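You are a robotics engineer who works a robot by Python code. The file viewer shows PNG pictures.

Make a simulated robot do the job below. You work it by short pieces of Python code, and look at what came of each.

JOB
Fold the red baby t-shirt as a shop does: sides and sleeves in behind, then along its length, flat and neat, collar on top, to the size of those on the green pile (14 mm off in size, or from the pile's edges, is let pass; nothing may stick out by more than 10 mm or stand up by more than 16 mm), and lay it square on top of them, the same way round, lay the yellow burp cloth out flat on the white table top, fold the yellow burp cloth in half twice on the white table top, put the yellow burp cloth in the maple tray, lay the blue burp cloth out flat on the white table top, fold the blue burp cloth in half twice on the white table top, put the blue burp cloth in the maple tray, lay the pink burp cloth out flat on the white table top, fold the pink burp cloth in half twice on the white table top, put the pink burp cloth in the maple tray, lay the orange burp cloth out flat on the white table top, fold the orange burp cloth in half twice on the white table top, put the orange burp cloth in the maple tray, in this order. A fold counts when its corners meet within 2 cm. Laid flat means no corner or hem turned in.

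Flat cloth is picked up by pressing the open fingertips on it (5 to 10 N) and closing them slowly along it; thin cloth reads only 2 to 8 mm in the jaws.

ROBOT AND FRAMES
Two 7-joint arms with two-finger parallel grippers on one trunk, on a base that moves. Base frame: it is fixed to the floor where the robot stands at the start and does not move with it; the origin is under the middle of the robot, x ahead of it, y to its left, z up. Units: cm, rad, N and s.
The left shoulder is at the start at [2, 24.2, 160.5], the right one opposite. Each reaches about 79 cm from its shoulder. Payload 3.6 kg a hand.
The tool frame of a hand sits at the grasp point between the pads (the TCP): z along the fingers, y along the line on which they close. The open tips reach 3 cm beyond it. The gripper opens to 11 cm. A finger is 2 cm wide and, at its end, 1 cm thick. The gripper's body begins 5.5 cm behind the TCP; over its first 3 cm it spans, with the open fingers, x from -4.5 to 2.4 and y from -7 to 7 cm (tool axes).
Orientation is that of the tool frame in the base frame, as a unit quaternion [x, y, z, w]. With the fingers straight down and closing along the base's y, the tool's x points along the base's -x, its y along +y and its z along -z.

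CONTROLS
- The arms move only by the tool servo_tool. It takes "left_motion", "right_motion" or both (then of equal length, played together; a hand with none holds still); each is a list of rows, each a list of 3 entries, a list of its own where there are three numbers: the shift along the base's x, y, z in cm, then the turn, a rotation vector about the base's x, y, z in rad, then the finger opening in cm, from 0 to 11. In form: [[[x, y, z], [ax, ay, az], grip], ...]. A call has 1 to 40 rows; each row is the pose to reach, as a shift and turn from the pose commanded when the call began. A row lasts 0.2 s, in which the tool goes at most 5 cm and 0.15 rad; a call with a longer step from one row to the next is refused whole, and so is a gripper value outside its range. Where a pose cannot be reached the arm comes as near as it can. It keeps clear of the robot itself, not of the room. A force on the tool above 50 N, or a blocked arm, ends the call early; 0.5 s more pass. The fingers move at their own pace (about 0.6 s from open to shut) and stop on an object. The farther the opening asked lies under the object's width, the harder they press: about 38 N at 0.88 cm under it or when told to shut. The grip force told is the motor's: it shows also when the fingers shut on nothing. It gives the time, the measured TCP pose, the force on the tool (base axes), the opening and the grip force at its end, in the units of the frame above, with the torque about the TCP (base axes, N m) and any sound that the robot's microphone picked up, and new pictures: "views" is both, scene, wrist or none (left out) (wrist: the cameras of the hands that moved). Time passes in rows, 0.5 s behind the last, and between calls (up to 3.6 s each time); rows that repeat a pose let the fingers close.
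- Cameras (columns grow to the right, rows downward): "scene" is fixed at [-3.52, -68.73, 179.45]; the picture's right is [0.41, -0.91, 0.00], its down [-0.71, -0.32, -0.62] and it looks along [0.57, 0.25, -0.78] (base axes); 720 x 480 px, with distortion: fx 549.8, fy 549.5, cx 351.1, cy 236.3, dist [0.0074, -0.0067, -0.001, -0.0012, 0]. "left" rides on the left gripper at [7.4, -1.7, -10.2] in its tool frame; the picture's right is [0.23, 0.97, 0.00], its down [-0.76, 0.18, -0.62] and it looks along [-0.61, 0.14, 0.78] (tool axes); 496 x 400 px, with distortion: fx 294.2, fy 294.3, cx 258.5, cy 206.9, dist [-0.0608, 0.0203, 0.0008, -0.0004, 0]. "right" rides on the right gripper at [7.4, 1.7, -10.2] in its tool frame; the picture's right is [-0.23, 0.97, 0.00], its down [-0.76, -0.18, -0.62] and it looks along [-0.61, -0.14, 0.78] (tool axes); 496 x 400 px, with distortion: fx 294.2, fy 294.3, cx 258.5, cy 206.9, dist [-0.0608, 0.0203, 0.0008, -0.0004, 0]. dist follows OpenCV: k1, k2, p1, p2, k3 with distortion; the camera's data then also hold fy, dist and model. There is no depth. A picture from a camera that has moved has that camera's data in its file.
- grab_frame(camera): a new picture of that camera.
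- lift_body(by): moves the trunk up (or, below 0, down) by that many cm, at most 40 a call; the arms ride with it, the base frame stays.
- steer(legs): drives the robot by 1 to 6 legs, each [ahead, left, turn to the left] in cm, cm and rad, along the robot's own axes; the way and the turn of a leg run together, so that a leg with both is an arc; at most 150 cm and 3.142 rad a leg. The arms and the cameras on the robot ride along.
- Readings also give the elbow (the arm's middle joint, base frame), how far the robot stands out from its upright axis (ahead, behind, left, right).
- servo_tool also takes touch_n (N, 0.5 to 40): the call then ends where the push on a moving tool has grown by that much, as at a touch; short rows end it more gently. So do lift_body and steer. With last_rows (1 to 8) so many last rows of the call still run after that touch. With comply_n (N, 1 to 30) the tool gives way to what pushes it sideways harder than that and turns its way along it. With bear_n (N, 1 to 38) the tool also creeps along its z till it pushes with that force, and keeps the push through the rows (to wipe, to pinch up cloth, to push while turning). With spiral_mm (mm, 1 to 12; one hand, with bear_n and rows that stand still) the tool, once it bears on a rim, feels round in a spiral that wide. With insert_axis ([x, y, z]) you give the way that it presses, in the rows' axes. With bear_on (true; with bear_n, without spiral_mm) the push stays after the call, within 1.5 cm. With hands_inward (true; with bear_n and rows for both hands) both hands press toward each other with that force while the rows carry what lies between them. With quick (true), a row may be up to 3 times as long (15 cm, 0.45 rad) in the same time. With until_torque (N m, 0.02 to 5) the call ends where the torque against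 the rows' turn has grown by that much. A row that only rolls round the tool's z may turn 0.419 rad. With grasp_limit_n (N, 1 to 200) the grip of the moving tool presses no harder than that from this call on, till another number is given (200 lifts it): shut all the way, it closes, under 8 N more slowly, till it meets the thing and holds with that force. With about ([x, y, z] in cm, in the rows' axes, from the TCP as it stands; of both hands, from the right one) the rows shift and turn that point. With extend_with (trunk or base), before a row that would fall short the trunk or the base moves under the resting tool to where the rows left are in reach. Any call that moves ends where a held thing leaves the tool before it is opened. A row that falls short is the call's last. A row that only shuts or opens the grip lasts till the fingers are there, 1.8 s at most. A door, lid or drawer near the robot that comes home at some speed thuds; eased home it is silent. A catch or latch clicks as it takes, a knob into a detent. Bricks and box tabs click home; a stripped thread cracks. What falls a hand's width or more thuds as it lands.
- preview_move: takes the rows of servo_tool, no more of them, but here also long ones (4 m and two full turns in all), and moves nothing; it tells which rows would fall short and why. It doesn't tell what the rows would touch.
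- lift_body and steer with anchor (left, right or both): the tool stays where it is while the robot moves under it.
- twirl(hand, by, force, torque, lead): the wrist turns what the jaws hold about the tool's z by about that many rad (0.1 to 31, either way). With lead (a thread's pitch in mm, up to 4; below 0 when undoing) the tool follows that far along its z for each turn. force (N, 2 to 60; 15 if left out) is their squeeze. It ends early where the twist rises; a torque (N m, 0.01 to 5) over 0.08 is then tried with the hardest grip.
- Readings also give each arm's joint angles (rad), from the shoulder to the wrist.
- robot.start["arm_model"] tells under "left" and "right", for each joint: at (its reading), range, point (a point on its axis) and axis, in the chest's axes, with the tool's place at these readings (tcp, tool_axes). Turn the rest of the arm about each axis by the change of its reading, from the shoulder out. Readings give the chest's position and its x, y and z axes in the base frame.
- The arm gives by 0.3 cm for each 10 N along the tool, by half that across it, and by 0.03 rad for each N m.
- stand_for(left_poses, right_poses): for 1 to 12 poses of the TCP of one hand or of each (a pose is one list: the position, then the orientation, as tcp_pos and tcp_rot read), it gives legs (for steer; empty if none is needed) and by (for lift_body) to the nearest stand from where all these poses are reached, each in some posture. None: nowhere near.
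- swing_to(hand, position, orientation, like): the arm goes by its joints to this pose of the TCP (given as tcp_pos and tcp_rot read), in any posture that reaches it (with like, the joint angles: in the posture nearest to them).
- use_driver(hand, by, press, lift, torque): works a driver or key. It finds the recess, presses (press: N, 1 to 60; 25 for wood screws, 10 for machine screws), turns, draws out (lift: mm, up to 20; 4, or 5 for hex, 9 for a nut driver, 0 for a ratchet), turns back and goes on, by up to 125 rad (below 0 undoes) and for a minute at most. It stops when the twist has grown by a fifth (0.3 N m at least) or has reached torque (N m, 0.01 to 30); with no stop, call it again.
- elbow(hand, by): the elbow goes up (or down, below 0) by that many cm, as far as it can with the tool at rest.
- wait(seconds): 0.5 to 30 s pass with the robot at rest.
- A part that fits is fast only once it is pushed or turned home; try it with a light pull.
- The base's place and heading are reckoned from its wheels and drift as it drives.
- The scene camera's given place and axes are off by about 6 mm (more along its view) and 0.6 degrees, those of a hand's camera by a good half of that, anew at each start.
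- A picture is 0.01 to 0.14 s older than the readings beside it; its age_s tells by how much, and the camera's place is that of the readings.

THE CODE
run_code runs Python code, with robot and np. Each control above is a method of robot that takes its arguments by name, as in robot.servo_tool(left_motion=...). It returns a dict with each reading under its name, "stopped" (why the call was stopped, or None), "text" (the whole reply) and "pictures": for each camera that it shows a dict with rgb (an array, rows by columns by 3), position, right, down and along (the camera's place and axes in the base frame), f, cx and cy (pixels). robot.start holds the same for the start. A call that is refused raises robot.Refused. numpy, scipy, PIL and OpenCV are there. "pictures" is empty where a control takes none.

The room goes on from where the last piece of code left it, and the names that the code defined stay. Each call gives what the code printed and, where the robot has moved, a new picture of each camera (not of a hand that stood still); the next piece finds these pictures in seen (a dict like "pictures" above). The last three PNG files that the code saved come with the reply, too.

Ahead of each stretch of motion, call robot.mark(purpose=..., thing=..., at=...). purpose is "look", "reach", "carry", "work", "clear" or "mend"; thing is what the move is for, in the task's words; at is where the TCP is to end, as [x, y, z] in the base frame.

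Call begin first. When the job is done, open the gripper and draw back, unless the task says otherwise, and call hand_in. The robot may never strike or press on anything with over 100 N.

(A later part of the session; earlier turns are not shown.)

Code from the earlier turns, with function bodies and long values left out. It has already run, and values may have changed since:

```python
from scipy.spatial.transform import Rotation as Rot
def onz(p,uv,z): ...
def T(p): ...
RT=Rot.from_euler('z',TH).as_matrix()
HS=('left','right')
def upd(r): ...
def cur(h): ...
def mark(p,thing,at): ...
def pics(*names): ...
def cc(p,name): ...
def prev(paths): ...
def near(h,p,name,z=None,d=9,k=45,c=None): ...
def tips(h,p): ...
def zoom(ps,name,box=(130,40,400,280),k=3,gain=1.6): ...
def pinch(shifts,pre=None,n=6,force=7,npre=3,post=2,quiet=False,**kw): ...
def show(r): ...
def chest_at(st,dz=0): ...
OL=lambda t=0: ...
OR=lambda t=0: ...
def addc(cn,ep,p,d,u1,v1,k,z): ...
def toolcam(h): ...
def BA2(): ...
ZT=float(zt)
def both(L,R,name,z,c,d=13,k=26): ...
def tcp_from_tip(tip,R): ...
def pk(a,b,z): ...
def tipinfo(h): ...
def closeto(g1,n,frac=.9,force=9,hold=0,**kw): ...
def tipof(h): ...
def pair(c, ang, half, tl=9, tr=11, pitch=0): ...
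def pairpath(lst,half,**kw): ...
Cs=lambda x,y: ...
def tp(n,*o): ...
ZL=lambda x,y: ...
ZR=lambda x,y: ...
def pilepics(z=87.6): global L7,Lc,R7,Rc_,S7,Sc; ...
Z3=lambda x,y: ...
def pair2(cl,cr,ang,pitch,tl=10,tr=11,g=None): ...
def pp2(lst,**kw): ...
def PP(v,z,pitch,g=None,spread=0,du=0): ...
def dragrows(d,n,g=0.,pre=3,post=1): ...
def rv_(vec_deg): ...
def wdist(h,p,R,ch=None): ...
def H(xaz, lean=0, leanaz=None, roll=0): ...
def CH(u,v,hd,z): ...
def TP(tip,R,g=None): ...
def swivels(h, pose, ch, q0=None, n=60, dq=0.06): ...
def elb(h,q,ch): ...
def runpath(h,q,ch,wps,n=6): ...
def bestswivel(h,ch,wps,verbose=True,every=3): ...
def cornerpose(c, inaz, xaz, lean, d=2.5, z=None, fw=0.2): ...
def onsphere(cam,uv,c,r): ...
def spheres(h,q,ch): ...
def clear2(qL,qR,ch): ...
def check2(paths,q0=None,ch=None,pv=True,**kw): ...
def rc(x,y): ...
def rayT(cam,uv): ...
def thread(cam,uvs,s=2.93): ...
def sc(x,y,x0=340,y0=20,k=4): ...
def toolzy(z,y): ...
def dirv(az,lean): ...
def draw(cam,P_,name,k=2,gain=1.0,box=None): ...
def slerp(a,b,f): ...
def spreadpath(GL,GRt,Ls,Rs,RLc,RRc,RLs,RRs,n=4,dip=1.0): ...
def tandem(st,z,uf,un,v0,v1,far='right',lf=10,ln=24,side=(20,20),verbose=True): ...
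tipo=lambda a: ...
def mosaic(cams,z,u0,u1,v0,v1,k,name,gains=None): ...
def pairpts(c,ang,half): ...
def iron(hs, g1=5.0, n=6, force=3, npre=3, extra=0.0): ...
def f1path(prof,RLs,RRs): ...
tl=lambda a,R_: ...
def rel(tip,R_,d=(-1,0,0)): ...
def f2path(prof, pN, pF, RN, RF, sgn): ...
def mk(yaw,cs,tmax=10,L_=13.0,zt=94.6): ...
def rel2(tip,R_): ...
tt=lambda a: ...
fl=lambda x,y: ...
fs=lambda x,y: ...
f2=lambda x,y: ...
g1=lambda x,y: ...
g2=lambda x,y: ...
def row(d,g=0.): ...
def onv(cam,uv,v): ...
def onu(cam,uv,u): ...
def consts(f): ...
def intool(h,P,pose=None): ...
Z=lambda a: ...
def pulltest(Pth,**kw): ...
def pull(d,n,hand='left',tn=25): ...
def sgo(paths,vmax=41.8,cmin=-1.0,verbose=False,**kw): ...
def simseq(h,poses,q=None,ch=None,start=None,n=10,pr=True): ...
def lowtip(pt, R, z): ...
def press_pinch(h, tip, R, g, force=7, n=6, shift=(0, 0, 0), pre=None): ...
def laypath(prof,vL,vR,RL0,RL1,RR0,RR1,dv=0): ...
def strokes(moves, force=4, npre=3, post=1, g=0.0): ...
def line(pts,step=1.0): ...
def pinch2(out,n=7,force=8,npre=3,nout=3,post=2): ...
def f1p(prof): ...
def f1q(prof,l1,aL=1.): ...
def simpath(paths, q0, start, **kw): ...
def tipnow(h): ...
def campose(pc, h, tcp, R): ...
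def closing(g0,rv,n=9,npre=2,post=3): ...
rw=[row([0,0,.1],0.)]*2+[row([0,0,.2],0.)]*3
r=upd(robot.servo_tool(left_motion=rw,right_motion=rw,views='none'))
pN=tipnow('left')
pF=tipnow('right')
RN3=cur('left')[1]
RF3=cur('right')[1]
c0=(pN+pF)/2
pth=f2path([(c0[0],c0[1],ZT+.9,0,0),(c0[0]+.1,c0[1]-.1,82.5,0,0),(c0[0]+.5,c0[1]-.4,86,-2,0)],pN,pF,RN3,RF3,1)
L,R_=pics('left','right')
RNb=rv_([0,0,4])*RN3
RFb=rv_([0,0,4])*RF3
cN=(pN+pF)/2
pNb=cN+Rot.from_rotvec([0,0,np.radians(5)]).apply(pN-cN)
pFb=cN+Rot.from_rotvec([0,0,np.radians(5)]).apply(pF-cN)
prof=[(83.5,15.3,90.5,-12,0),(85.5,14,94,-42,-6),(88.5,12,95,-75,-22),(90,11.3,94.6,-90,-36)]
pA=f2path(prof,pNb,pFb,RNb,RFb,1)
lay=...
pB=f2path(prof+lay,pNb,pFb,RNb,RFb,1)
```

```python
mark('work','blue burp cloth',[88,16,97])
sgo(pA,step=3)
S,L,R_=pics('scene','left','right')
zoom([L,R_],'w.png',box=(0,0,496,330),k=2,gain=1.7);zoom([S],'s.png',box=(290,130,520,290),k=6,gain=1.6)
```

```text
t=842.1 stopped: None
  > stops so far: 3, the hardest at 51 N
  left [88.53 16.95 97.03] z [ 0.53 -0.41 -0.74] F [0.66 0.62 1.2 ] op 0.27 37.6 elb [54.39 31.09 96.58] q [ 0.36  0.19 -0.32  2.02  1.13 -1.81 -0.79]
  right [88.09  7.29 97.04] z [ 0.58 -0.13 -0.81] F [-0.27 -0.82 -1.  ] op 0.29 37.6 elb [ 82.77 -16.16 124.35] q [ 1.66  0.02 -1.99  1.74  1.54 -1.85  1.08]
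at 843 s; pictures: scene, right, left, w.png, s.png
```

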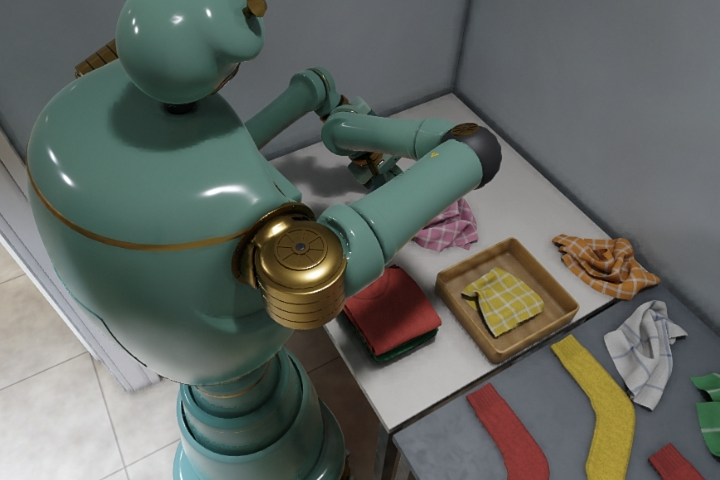

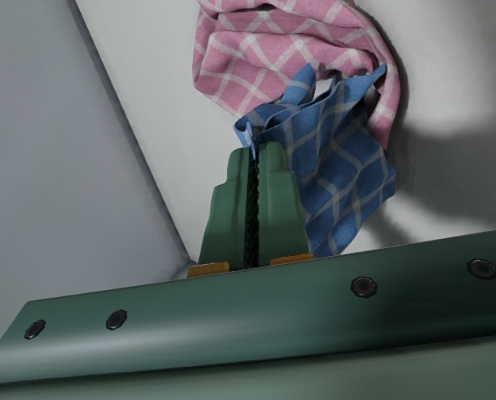

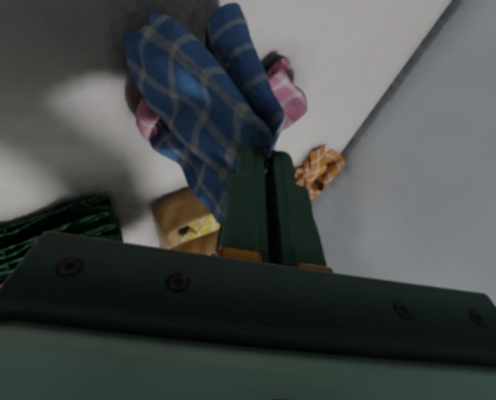

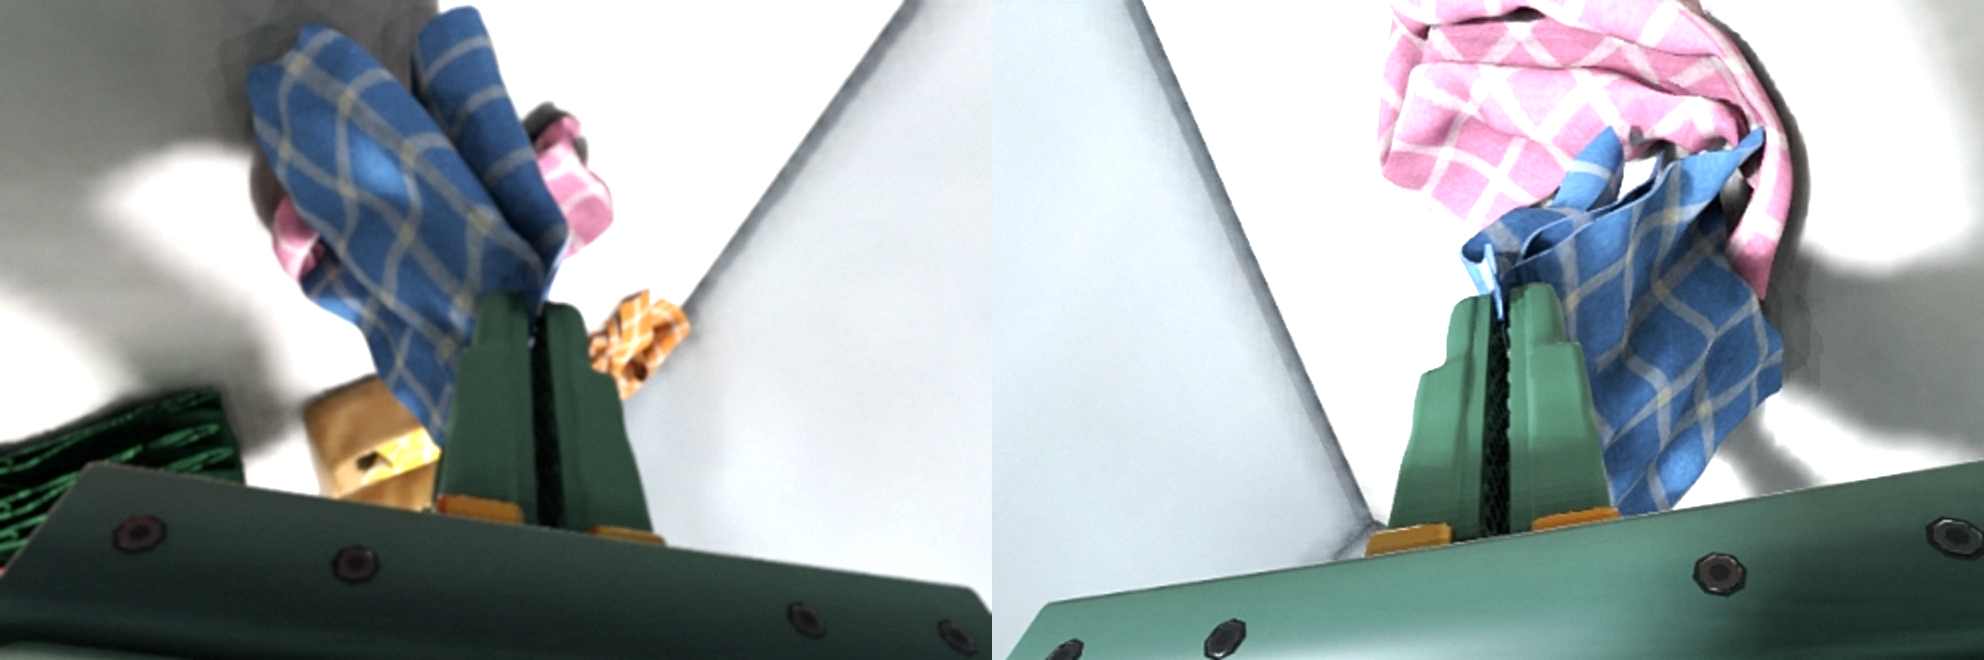

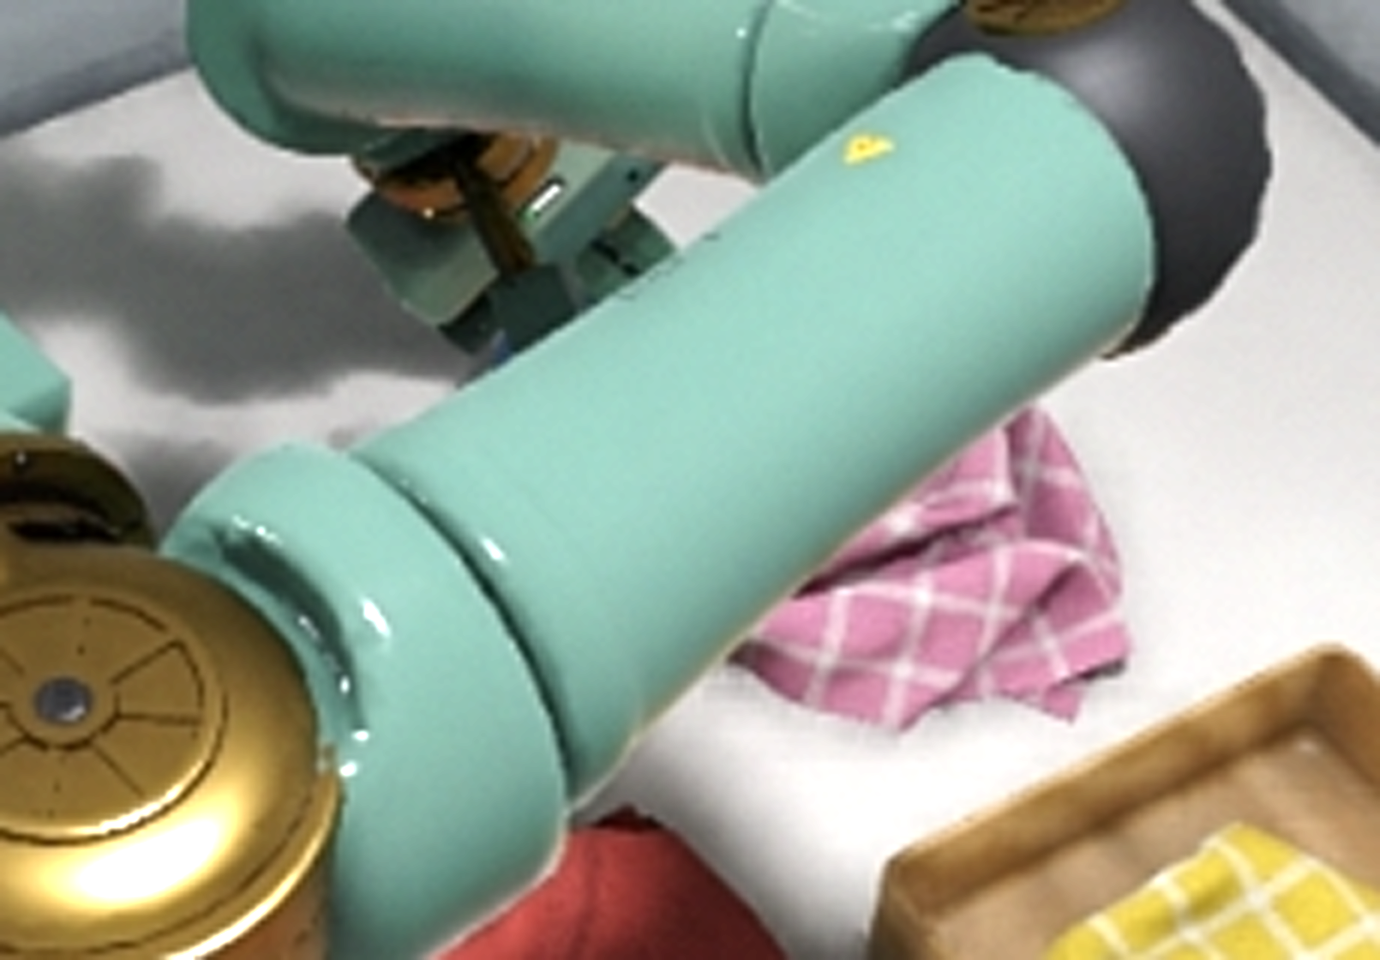

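```python
Lc,Rc,Sc=cc(L,'left'),cc(R_,'right'),cc(S,'scene')
for z in(82,84,86):
    print(z,'link',T(onz(Rc,[(385,147.5)],z)).round(1),'A',T(onz(Rc,[(386,63)],z)).round(1),'X',T(onz(Rc,[(336,76)],z)).round(1),'B',T(onz(Rc,[(310,63)],z)).round(1),'near corners',T(onz(Lc,[(152,12),(235,3)],z)).round(1).tolist())
mosaic([Rc,Sc],ZT+1,76,112,-12,26,22,'m1.png')
```

```text
82 link [87.9 11.5 82. ] A [87.6  5.1 82. ] X [91.4  5.6 82. ] B [93.5  4.4 82. ] near corners [[89.2, 16.2, 82.0], [95.3, 16.1, 82.0]]
84 link [87.2 10.6 84. ] A [87.   4.8 84. ] X [90.5  5.3 84. ] B [92.4  4.1 84. ] near corners [[88.5, 17.4, 84.0], [94.0, 17.3, 84.0]]
86 link [86.6  9.7 86. ] A [86.4  4.5 86. ] X [89.5  4.9 86. ] B [91.3  3.9 86. ] near corners [[87.9, 18.6, 86.0], [92.7, 18.6, 86.0]]
at 843 s; pictures: m1.png
```

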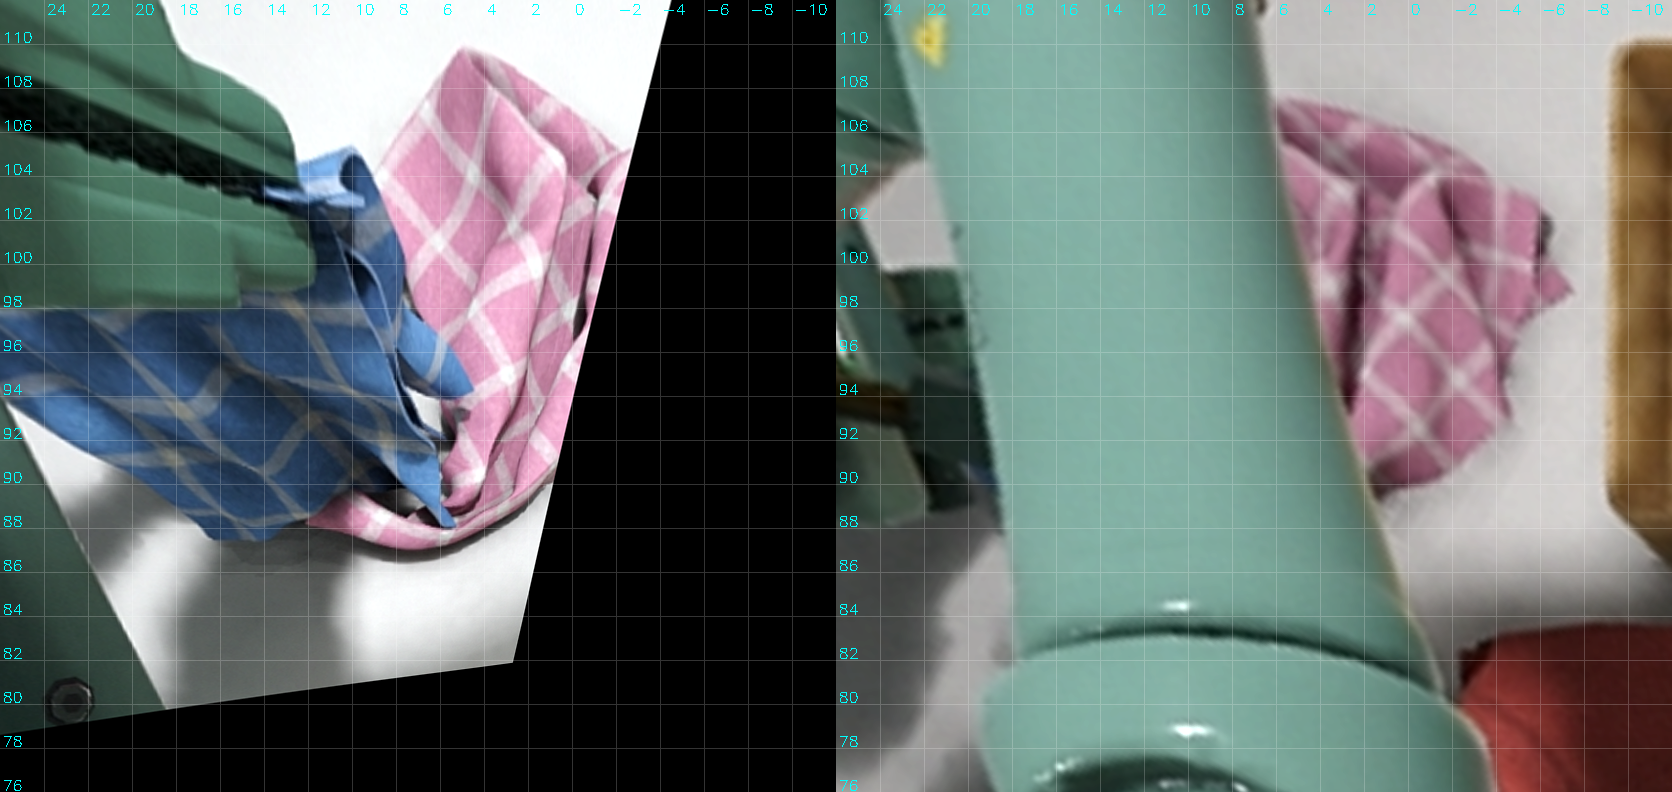

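```python
lay=[(89,11.7,93.2,-90,-39),(87.2,12,91.3,-90,-40),(84.3,12.3,89.2,-90,-40),(81,12.4,86.3,-90,-40),(77.5,12.4,83.5,-90,-40),(74.8,12.4,81.9,-90,-40),(73.3,12.4,81.45,-90,-40)]
pB=f2path(lay,pNb,pFb,RNb,RFb,1);check2(pB,step=1.6)
for h in HS:
    p,R,g=pB[h][-1];M=RT.T@R.as_matrix()
    print(h,'tip corners z',[round((p+M@[x,y,3])[2],2) for x in(1,-1) for y in(1.15,-1.15)],'rail',[ (p+M@[x,y,-5.5]).round(1).tolist() for x in(2.4,-4.5) for y in(7,-7)],'cam',(p+M@[7.4,1.7 if h=='right' else -1.7,-10.2]).round(1))
```

```text
16 rows: every row is in reach
  left q_end [-0.37  0.32 -0.24  2.19  0.82 -1.09 -1.33] elb [32.2 31.7 97.7] | arm max v 37.7, elbow min z 95.1, q2min 0.19 q4min 2.02 q6 -1.77..-1.09 err 0.0
  right q_end [ 1.32 -0.34 -2.32  1.69  1.49 -2.06  1.69] elb [ 76.1  -6.6 114.1] | arm max v 15.6, elbow min z 114.1, q2min -0.34 q4min 1.69 q6 -2.06..-1.85 err 0.0
  clearance 2.5 (19, 13) row 0
left tip corners z [np.float64(82.13), np.float64(80.65), np.float64(82.75), np.float64(81.28)] rail [[74.4, 22.6, 91.4], [63.7, 22.7, 82.4], [72.6, 16.3, 93.6], [61.8, 16.4, 84.6]] cam [66.4 29.1 87.6]
right tip corners z [np.float64(80.81), np.float64(82.29), np.float64(80.61), np.float64(82.09)] rail [[62.3, 6.6, 83.7], [73.0, 6.6, 92.6], [62.9, 13.5, 83.0], [73.6, 13.5, 92.0]] cam [63.   2.3 91.2]
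at 843 s; pictures: scene
```

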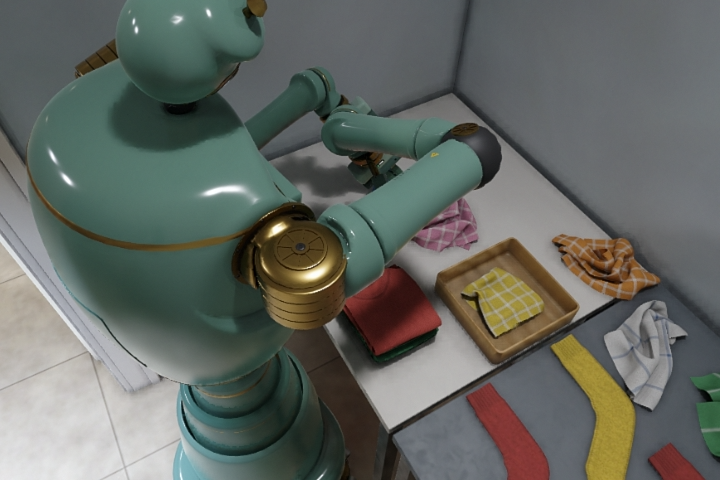

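```python
mark('work','blue burp cloth',[71.6,18,83.8])
sgo(pB,step=1.6)
S,L,R_=pics('scene','left','right')
zoom([L,R_],'w.png',box=(0,0,496,330),k=2,gain=1.7)
Lc,Rc,Sc=cc(L,'left'),cc(R_,'right'),cc(S,'scene');mosaic([Lc,Rc,Sc],ZT+1,68,100,-4,26,22,'m1.png')
```

```text
left q_end [-0.37  0.32 -0.24  2.19  0.82 -1.09 -1.33] elb [32.2 31.7 97.7] | arm max v 37.7, elbow min z 95.1, q2min 0.19 q4min 2.02 q6 -1.77..-1.09 err 0.0
  right q_end [ 1.32 -0.34 -2.32  1.69  1.49 -2.06  1.69] elb [ 76.1  -6.6 114.1] | arm max v 15.6, elbow min z 114.1, q2min -0.34 q4min 1.69 q6 -2.06..-1.85 err 0.0
  clearance 2.5 (19, 13) row 0
Traceback (most recent call last):
  File "code392", line 2, in <module>
    sgo(pB,step=1.6)
    ~~~^^^^^^^^^^^^^
  File "code304", line 22, in sgo
    check2(paths,pv=False,**pk);raise RuntimeError('not moved: '+'; '.join(bad))
                                ^^^^^^^^^^^^^^^^^^^^^^^^^^^^^^^^^^^^^^^^^^^^^^^^
RuntimeError: not moved: right joint margin [1.32 0.06 0.25 0.77 1.34 0.81 1.31]
at 843 s; pictures: scene
```

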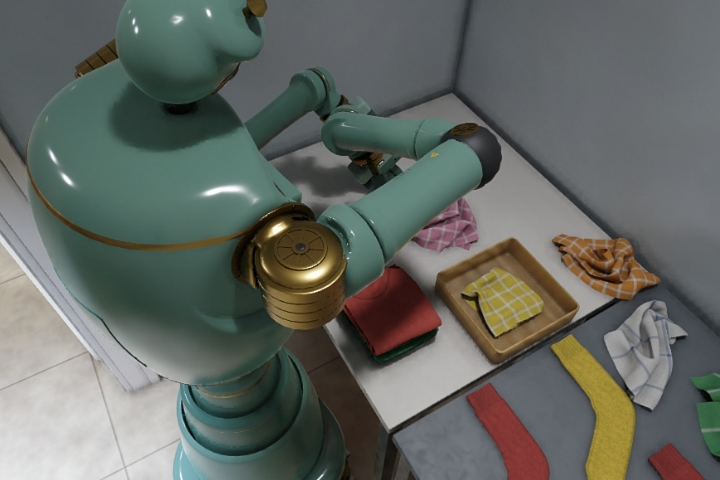

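```python
lay=[(89,11.5,93.2,-90,-39),(87.2,11.6,91.3,-90,-40),(84.3,11.6,89.2,-90,-40),(81,11.5,86.3,-90,-40),(77.7,11.4,83.5,-90,-39),(75.1,11.4,81.9,-90,-38),(73.7,11.4,81.42,-90,-38)]
pB=f2path(lay,pNb,pFb,RNb,RFb,1)
mark('work','blue burp cloth',[72,17,83.8])
sgo(pB,step=1.6)
S,L,R_=pics('scene','left','right')
zoom([L,R_],'w.png',box=(0,0,496,330),k=2,gain=1.7)
Lc,Rc,Sc=cc(L,'left'),cc(R_,'right'),cc(S,'scene');mosaic([Lc,Rc,Sc],ZT+1,68,100,-4,26,22,'m1.png')
```

```text
t=846.3 stopped: None
  > stops so far: 3, the hardest at 51 N
  left [72.03 17.14 83.83] z [ 0.55 -0.42 -0.72] F [ 0.41 -1.06 -1.3 ] op 0.27 37.8 elb [33.15 31.18 97.18] q [-0.33  0.31 -0.28  2.19  0.81 -1.16 -1.25]
  right [71.78  7.09 83.62] z [ 0.61 -0.13 -0.78] F [0.94 0.07 0.8 ] op 0.29 38.4 elb [ 76.43 -11.1  110.05] q [ 1.18 -0.18 -2.17  1.74  1.41 -2.23  1.63]
at 846 s; pictures: scene, right, left, w.png, m1.png
```

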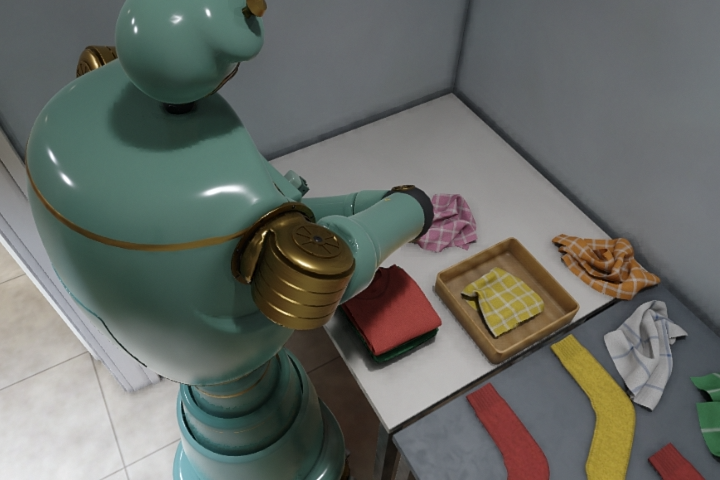

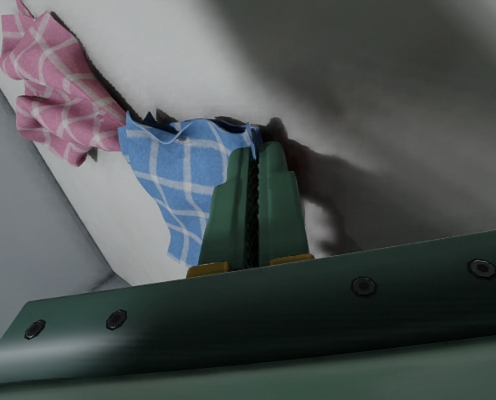

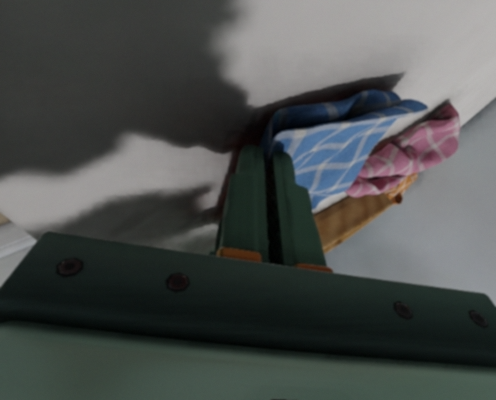

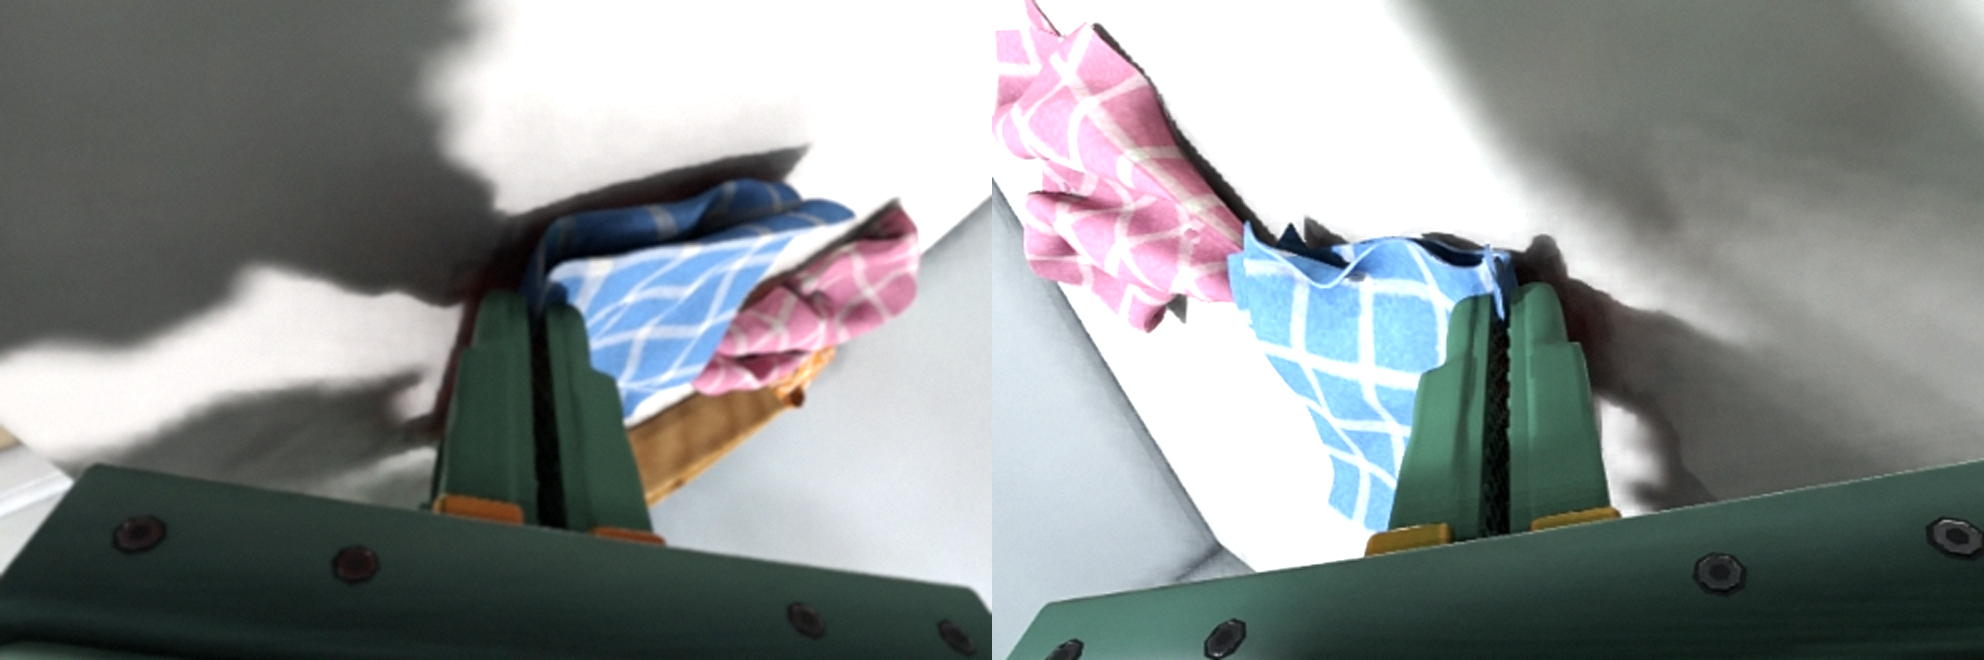

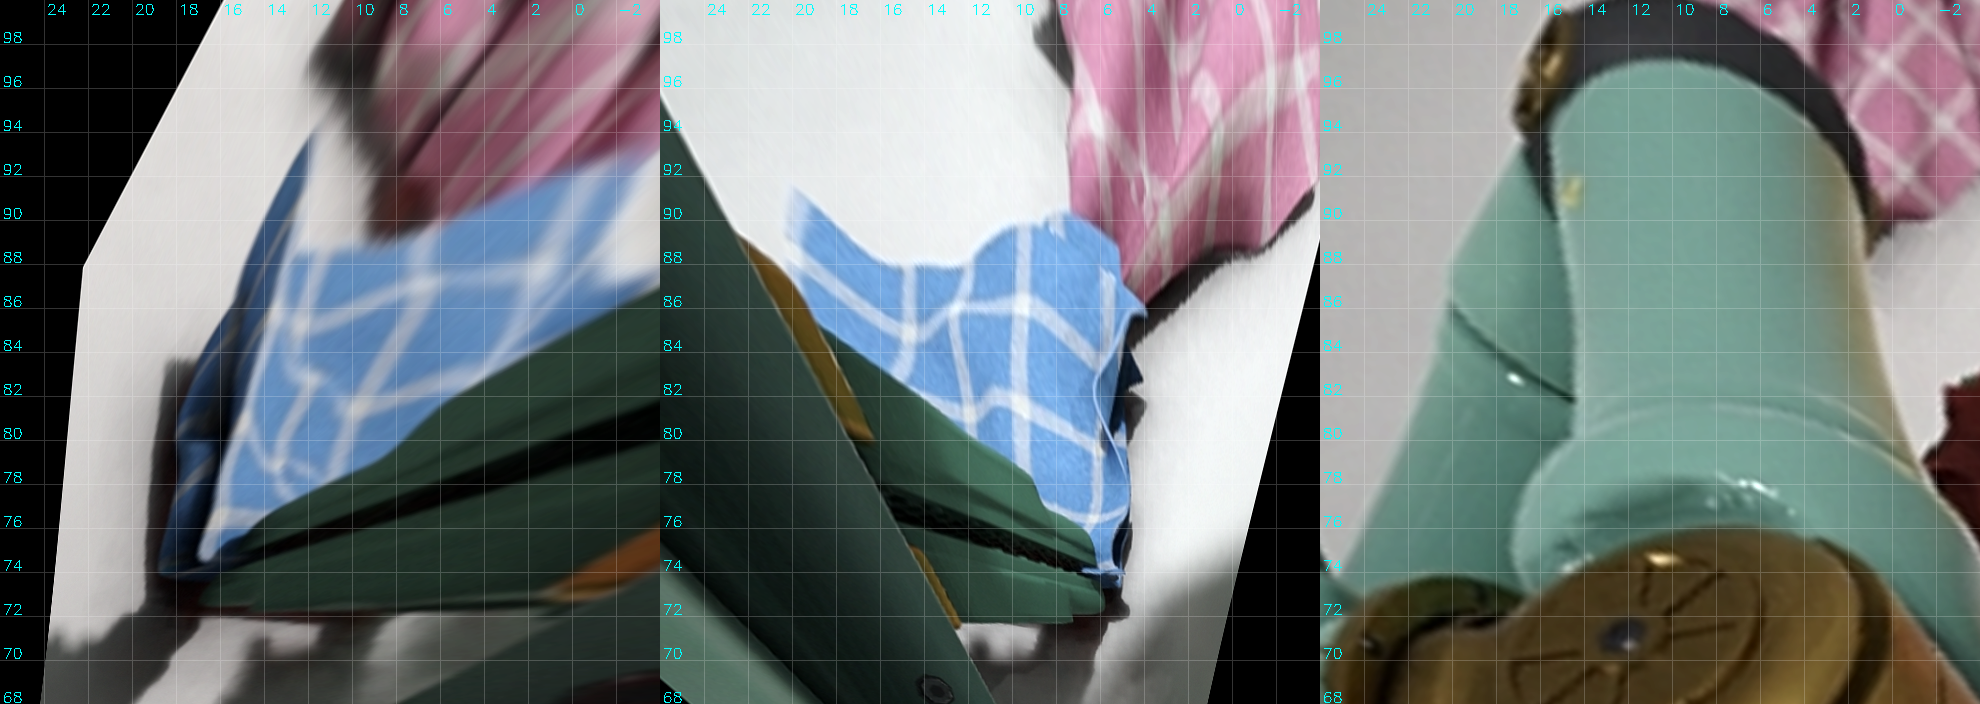

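```python
zoom([R_],'w.png',box=(105,95,285,215),k=10,gain=2.0);zoom([L],'w2.png',box=(240,55,470,215),k=7,gain=2.2)
tp('top fold-side corner',(Rc,(170,254)),(Lc,(427,106)))
```

```text
top fold-side corner [86.12 16.49 82.62] [0.06, 0.06]
at 846 s; pictures: w.png, w2.png
```

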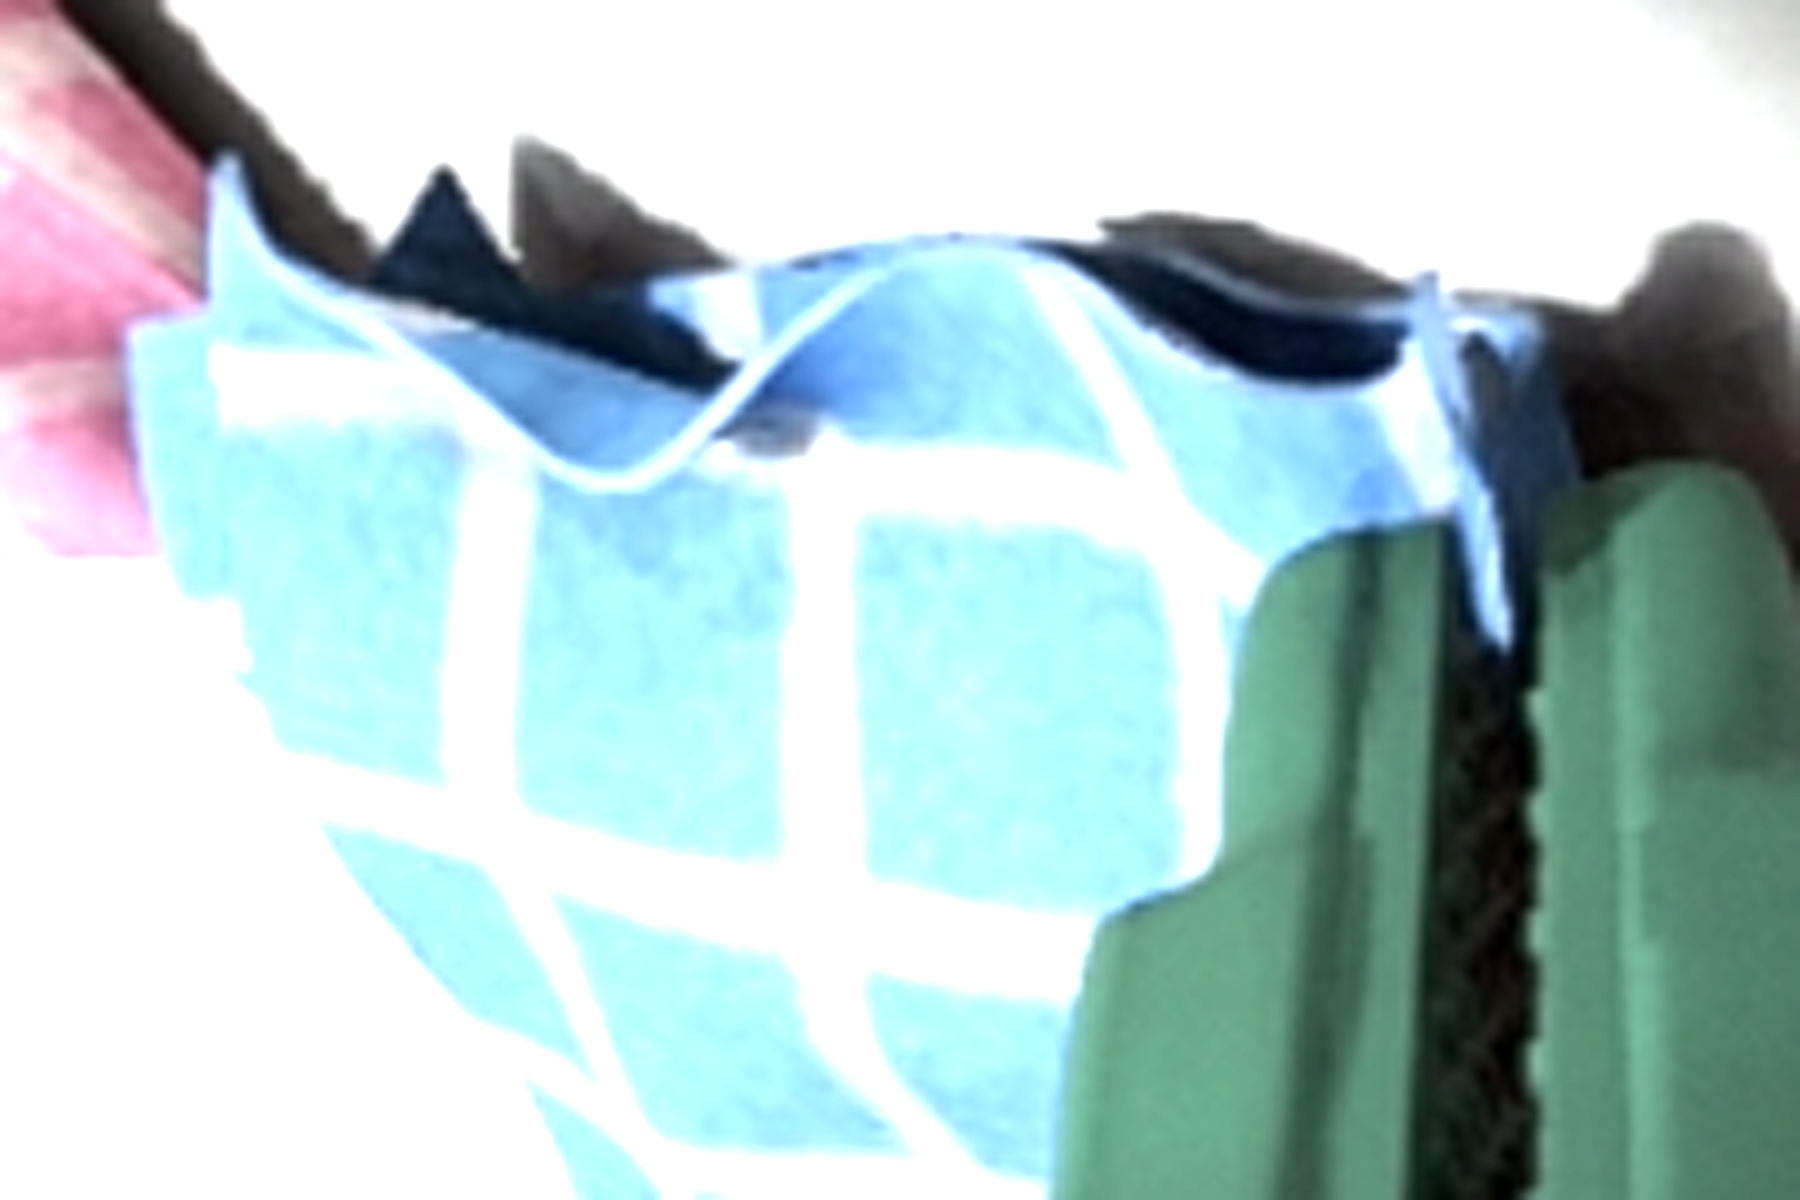

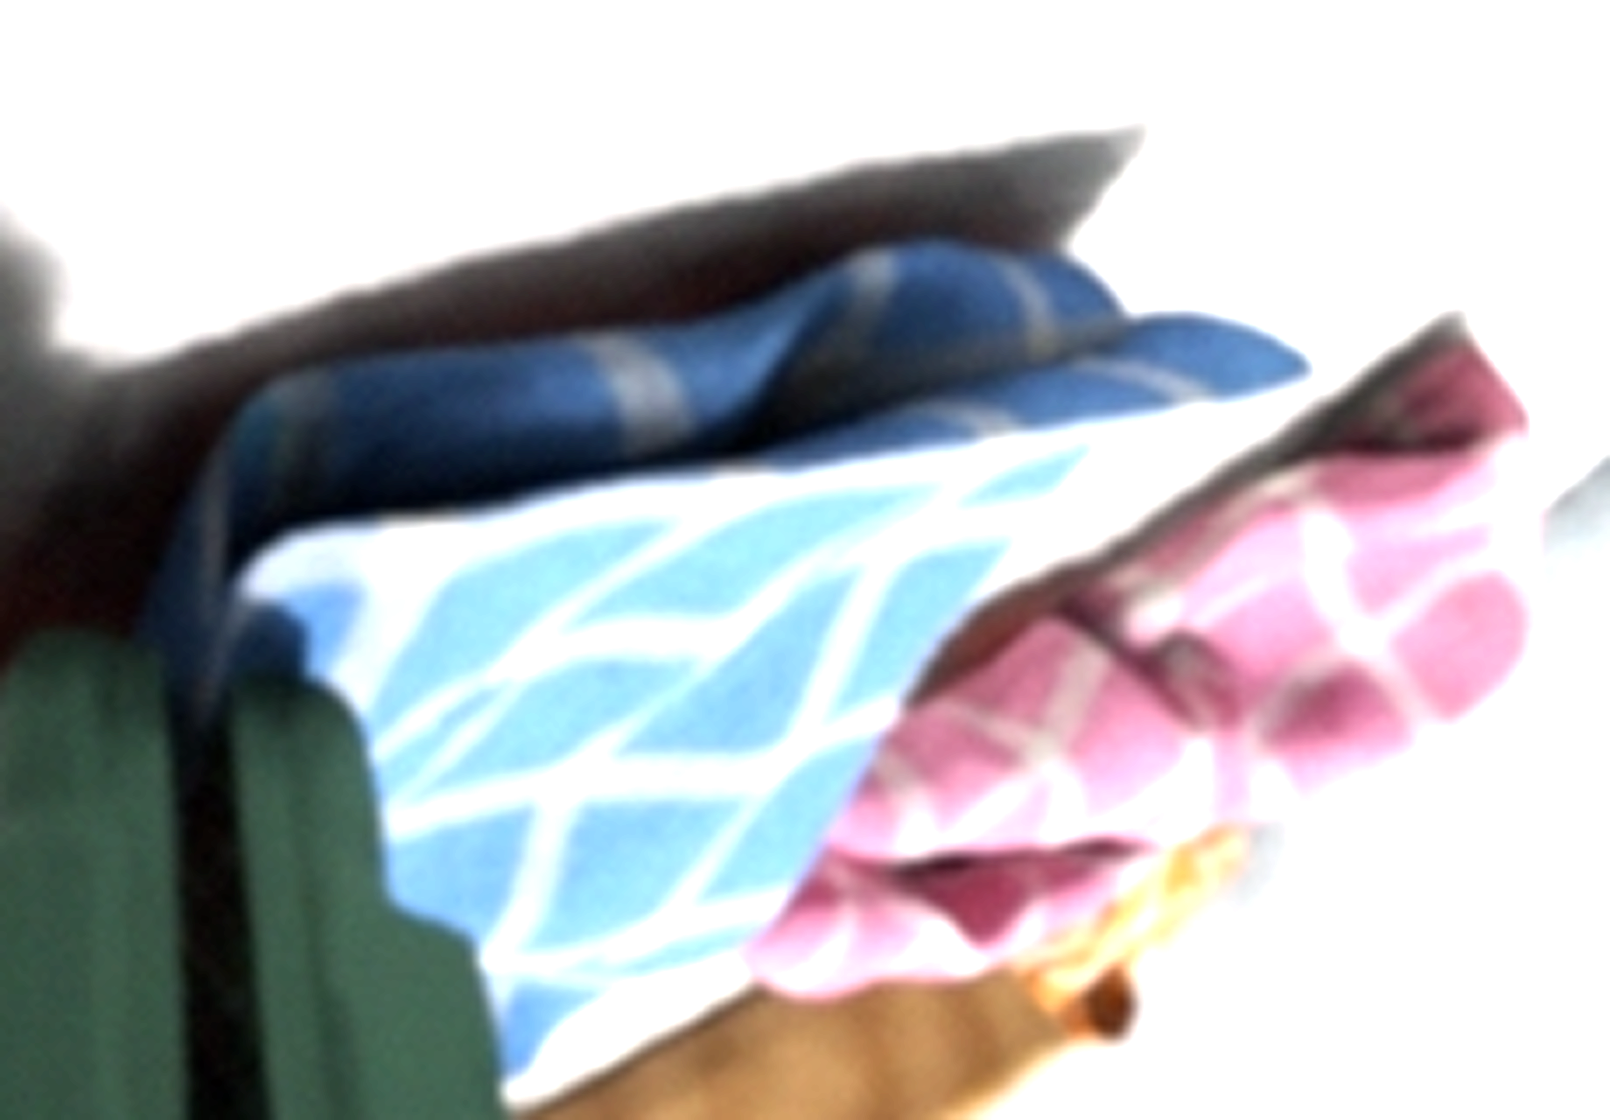

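```python
tl_=tipnow('left');tr=tipnow('right');Rl=cur('left')[1];Rr=cur('right')[1]
mark('clear','blue burp cloth',[74,4,91])
pl=[TP(tl_+[0,0,.35],Rl,.6),TP(tl_+[-.3,0,.8],Rl,2.0),TP(tl_+[-1.8,.5,2.8],Rl,2.4),TP([73,19.5,87.5],slerp(Rl,H(90,15,-90),.5),3.5)]
pr=[TP(tr+[0,0,.35],Rr,.6),TP(tr+[-.3,0,.8],Rr,2.0),TP(tr+[-1.8,0,2.8],Rr,2.4),TP([75,6,87.5],slerp(Rr,H(-90,0),.5),3.9)]
sgo({'left':pl,'right':pr},step=[.5,.6,1.5,2.5])
S,L,R_=pics('scene','left','right')
zoom([L,R_],'w.png',box=(0,0,496,330),k=2,gain=1.5)
Lc,Rc,Sc=cc(L,'left'),cc(R_,'right'),cc(S,'scene');mosaic([Lc,Rc,Sc],ZT+1.5,68,94,-2,24,26,'m1.png')
```

```text
left q_end [-0.06  0.38 -0.26  2.33  1.25 -2.   -0.58] elb [40.9 35.  96.2] | arm max v 41.0, elbow min z 96.2, q2min 0.31 q4min 2.18 q6 -2.00..-1.17 err 0.0
  right q_end [ 1.28  0.08 -1.85  1.95  1.55 -2.07  1.27] elb [ 80.4 -18.1 113.2] | arm max v 14.4, elbow min z 110.2, q2min -0.21 q4min 1.74 q6 -2.34..-2.07 err 0.0
  clearance 2.8 (19, 13) row 2
Traceback (most recent call last):
  File "code395", line 5, in <module>
    sgo({'left':pl,'right':pr},step=[.5,.6,1.5,2.5])
    ~~~^^^^^^^^^^^^^^^^^^^^^^^^^^^^^^^^^^^^^^^^^^^^^
  File "code304", line 22, in sgo
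    check2(paths,pv=False,**pk);raise RuntimeError('not moved: '+'; '.join(bad))
                                ^^^^^^^^^^^^^^^^^^^^^^^^^^^^^^^^^^^^^^^^^^^^^^^^
RuntimeError: not moved: right hand would fall short: row 4, 5, 6 (row 4: the arm would meet the robot's body; short by 1.1 cm and 0.0 rad; another posture of the arm reaches the last pose; with extend_with the robot looks for a place from which the rows are in reach)
at 846 s; pictures: scene
```

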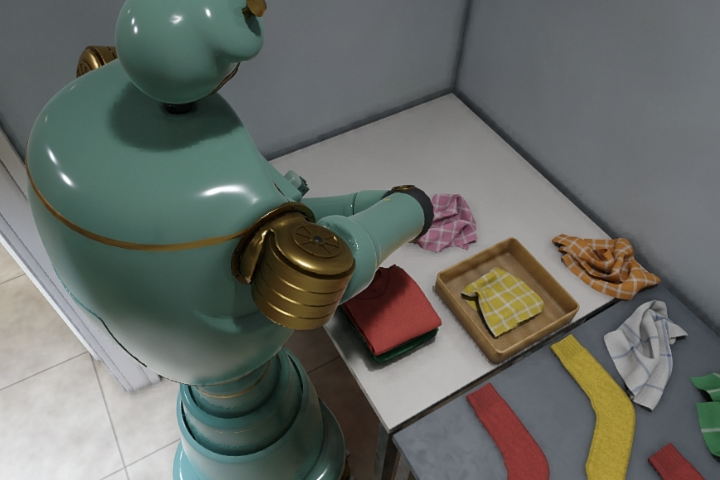

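```python
up_=lambda a,R:rv_([0,a,0])*R
print((RT.T@up_(10,Rr).as_matrix())[:,2].round(2))
pl=[TP(tl_+[0,0,.35],up_(1,Rl),.6),TP(tl_+[-.3,0,.8],up_(4,Rl),2.0),TP(tl_+[-1.5,.3,2.8],up_(13,Rl),2.6),TP([73.5,18,87],H(90,18,-90),3.5)]
pr=[TP(tr+[0,0,.35],up_(1,Rr),.6),TP(tr+[-.3,0,.8],up_(4,Rr),2.0),TP(tr+[-1.5,0,2.8],up_(13,Rr),2.6),TP([76,5,88],H(-80,0),3.9)]
sgo({'left':pl,'right':pr},step=[.5,.6,1.5,2.5])
S,L,R_=pics('scene','left','right')
zoom([L,R_],'w.png',box=(0,0,496,330),k=2,gain=1.5)
Lc,Rc,Sc=cc(L,'left'),cc(R_,'right'),cc(S,'scene');mosaic([Lc,Rc,Sc],ZT+1.5,68,94,-2,24,26,'m1.png')
```

```text
[ 0.47 -0.13 -0.87]
  left q_end [ 0.24  0.4  -0.45  2.13  1.68 -2.4  -0.05] elb [49.3 36.4 97. ] | arm max v 42.4, elbow min z 95.7, q2min 0.31 q4min 2.13 q6 -2.40..-1.18 err 0.0
  right q_end [ 1.26  0.25 -1.67  1.88  1.71 -1.82  0.66] elb [ 80.8 -23.4 113.1] | arm max v 14.4, elbow min z 110.2, q2min -0.17 q4min 1.74 q6 -2.22..-1.82 err 0.0
  clearance 2.8 (19, 13) row 0
Traceback (most recent call last):
  File "code396", line 5, in <module>
    sgo({'left':pl,'right':pr},step=[.5,.6,1.5,2.5])
    ~~~^^^^^^^^^^^^^^^^^^^^^^^^^^^^^^^^^^^^^^^^^^^^^
  File "code304", line 22, in sgo
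    check2(paths,pv=False,**pk);raise RuntimeError('not moved: '+'; '.join(bad))
                                ^^^^^^^^^^^^^^^^^^^^^^^^^^^^^^^^^^^^^^^^^^^^^^^^
RuntimeError: not moved: left max v 42.4
at 846 s; pictures: scene
```

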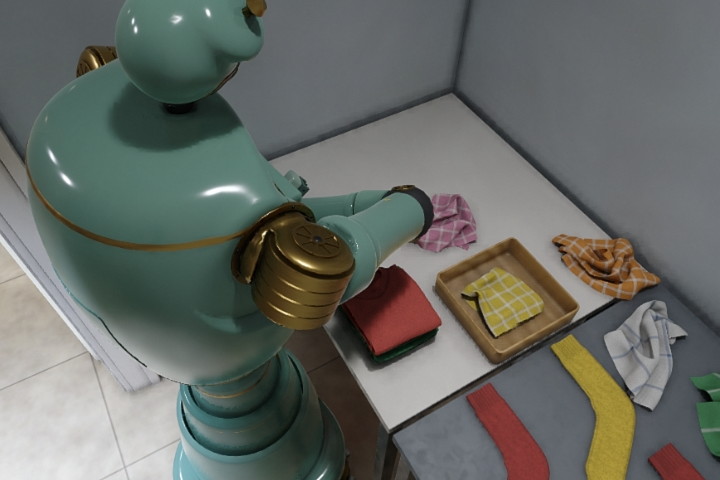

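```python
pl=[TP(tl_+[0,0,.35],up_(1,Rl),.6),TP(tl_+[-.3,0,.8],up_(4,Rl),2.0),TP(tl_+[-1.5,.5,2.8],up_(10,Rl),2.6),TP([77,22,87],tl(20,H(90,2,-90)),3.5)]
pr=[TP(tr+[0,0,.35],up_(1,Rr),.6),TP(tr+[-.3,0,.8],up_(4,Rr),2.0),TP(tr+[-1.5,0,2.8],up_(13,Rr),2.6),TP([79,4,87.5],H(-65,0),3.9)]
check2({'left':pl,'right':pr},step=[.5,.6,1.5,2.5])
sgo({'left':pl,'right':pr},step=[.5,.6,1.5,2.5])
S,L,R_=pics('scene','left','right')
zoom([L,R_],'w.png',box=(0,0,496,330),k=2,gain=1.5)
Lc,Rc,Sc=cc(L,'left'),cc(R_,'right'),cc(S,'scene');mosaic([Lc,Rc,Sc],ZT+1.5,68,94,-2,24,26,'m1.png')
```

```text
11 rows: every row is in reach
  left q_end [ 0.04  0.19 -0.34  2.26  0.93 -2.25 -0.5 ] elb [44.6 29.7 94.7] | arm max v 38.5, elbow min z 94.7, q2min 0.19 q4min 2.18 q6 -2.25..-1.18 err 0.0
  right q_end [ 1.26  0.29 -1.66  1.82  1.7  -1.78  0.28] elb [ 80.9 -24.6 113.4] | arm max v 14.4, elbow min z 110.2, q2min -0.17 q4min 1.74 q6 -2.22..-1.78 err 0.0
  clearance 2.8 (19, 13) row 0
t=849.4 stopped: None
  > stops so far: 3, the hardest at 51 N
  left [75.84 22.1  90.  ] z [ 0.34 -0.03 -0.94] F [-0.12  0.66 -0.9 ] op 3.48 0.1 elb [44.49 29.13 94.59] q [ 0.03  0.18 -0.33  2.27  0.93 -2.27 -0.51]
  right [79.11  3.95 90.47] z [-0.01  0.   -1.  ] F [0.36 0.02 0.1 ] op 3.88 0.1 elb [ 81.15 -25.06 113.81] q [ 1.26  0.29 -1.66  1.82  1.71 -1.77  0.27]
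at 849 s; pictures: scene, right, left, w.png
```

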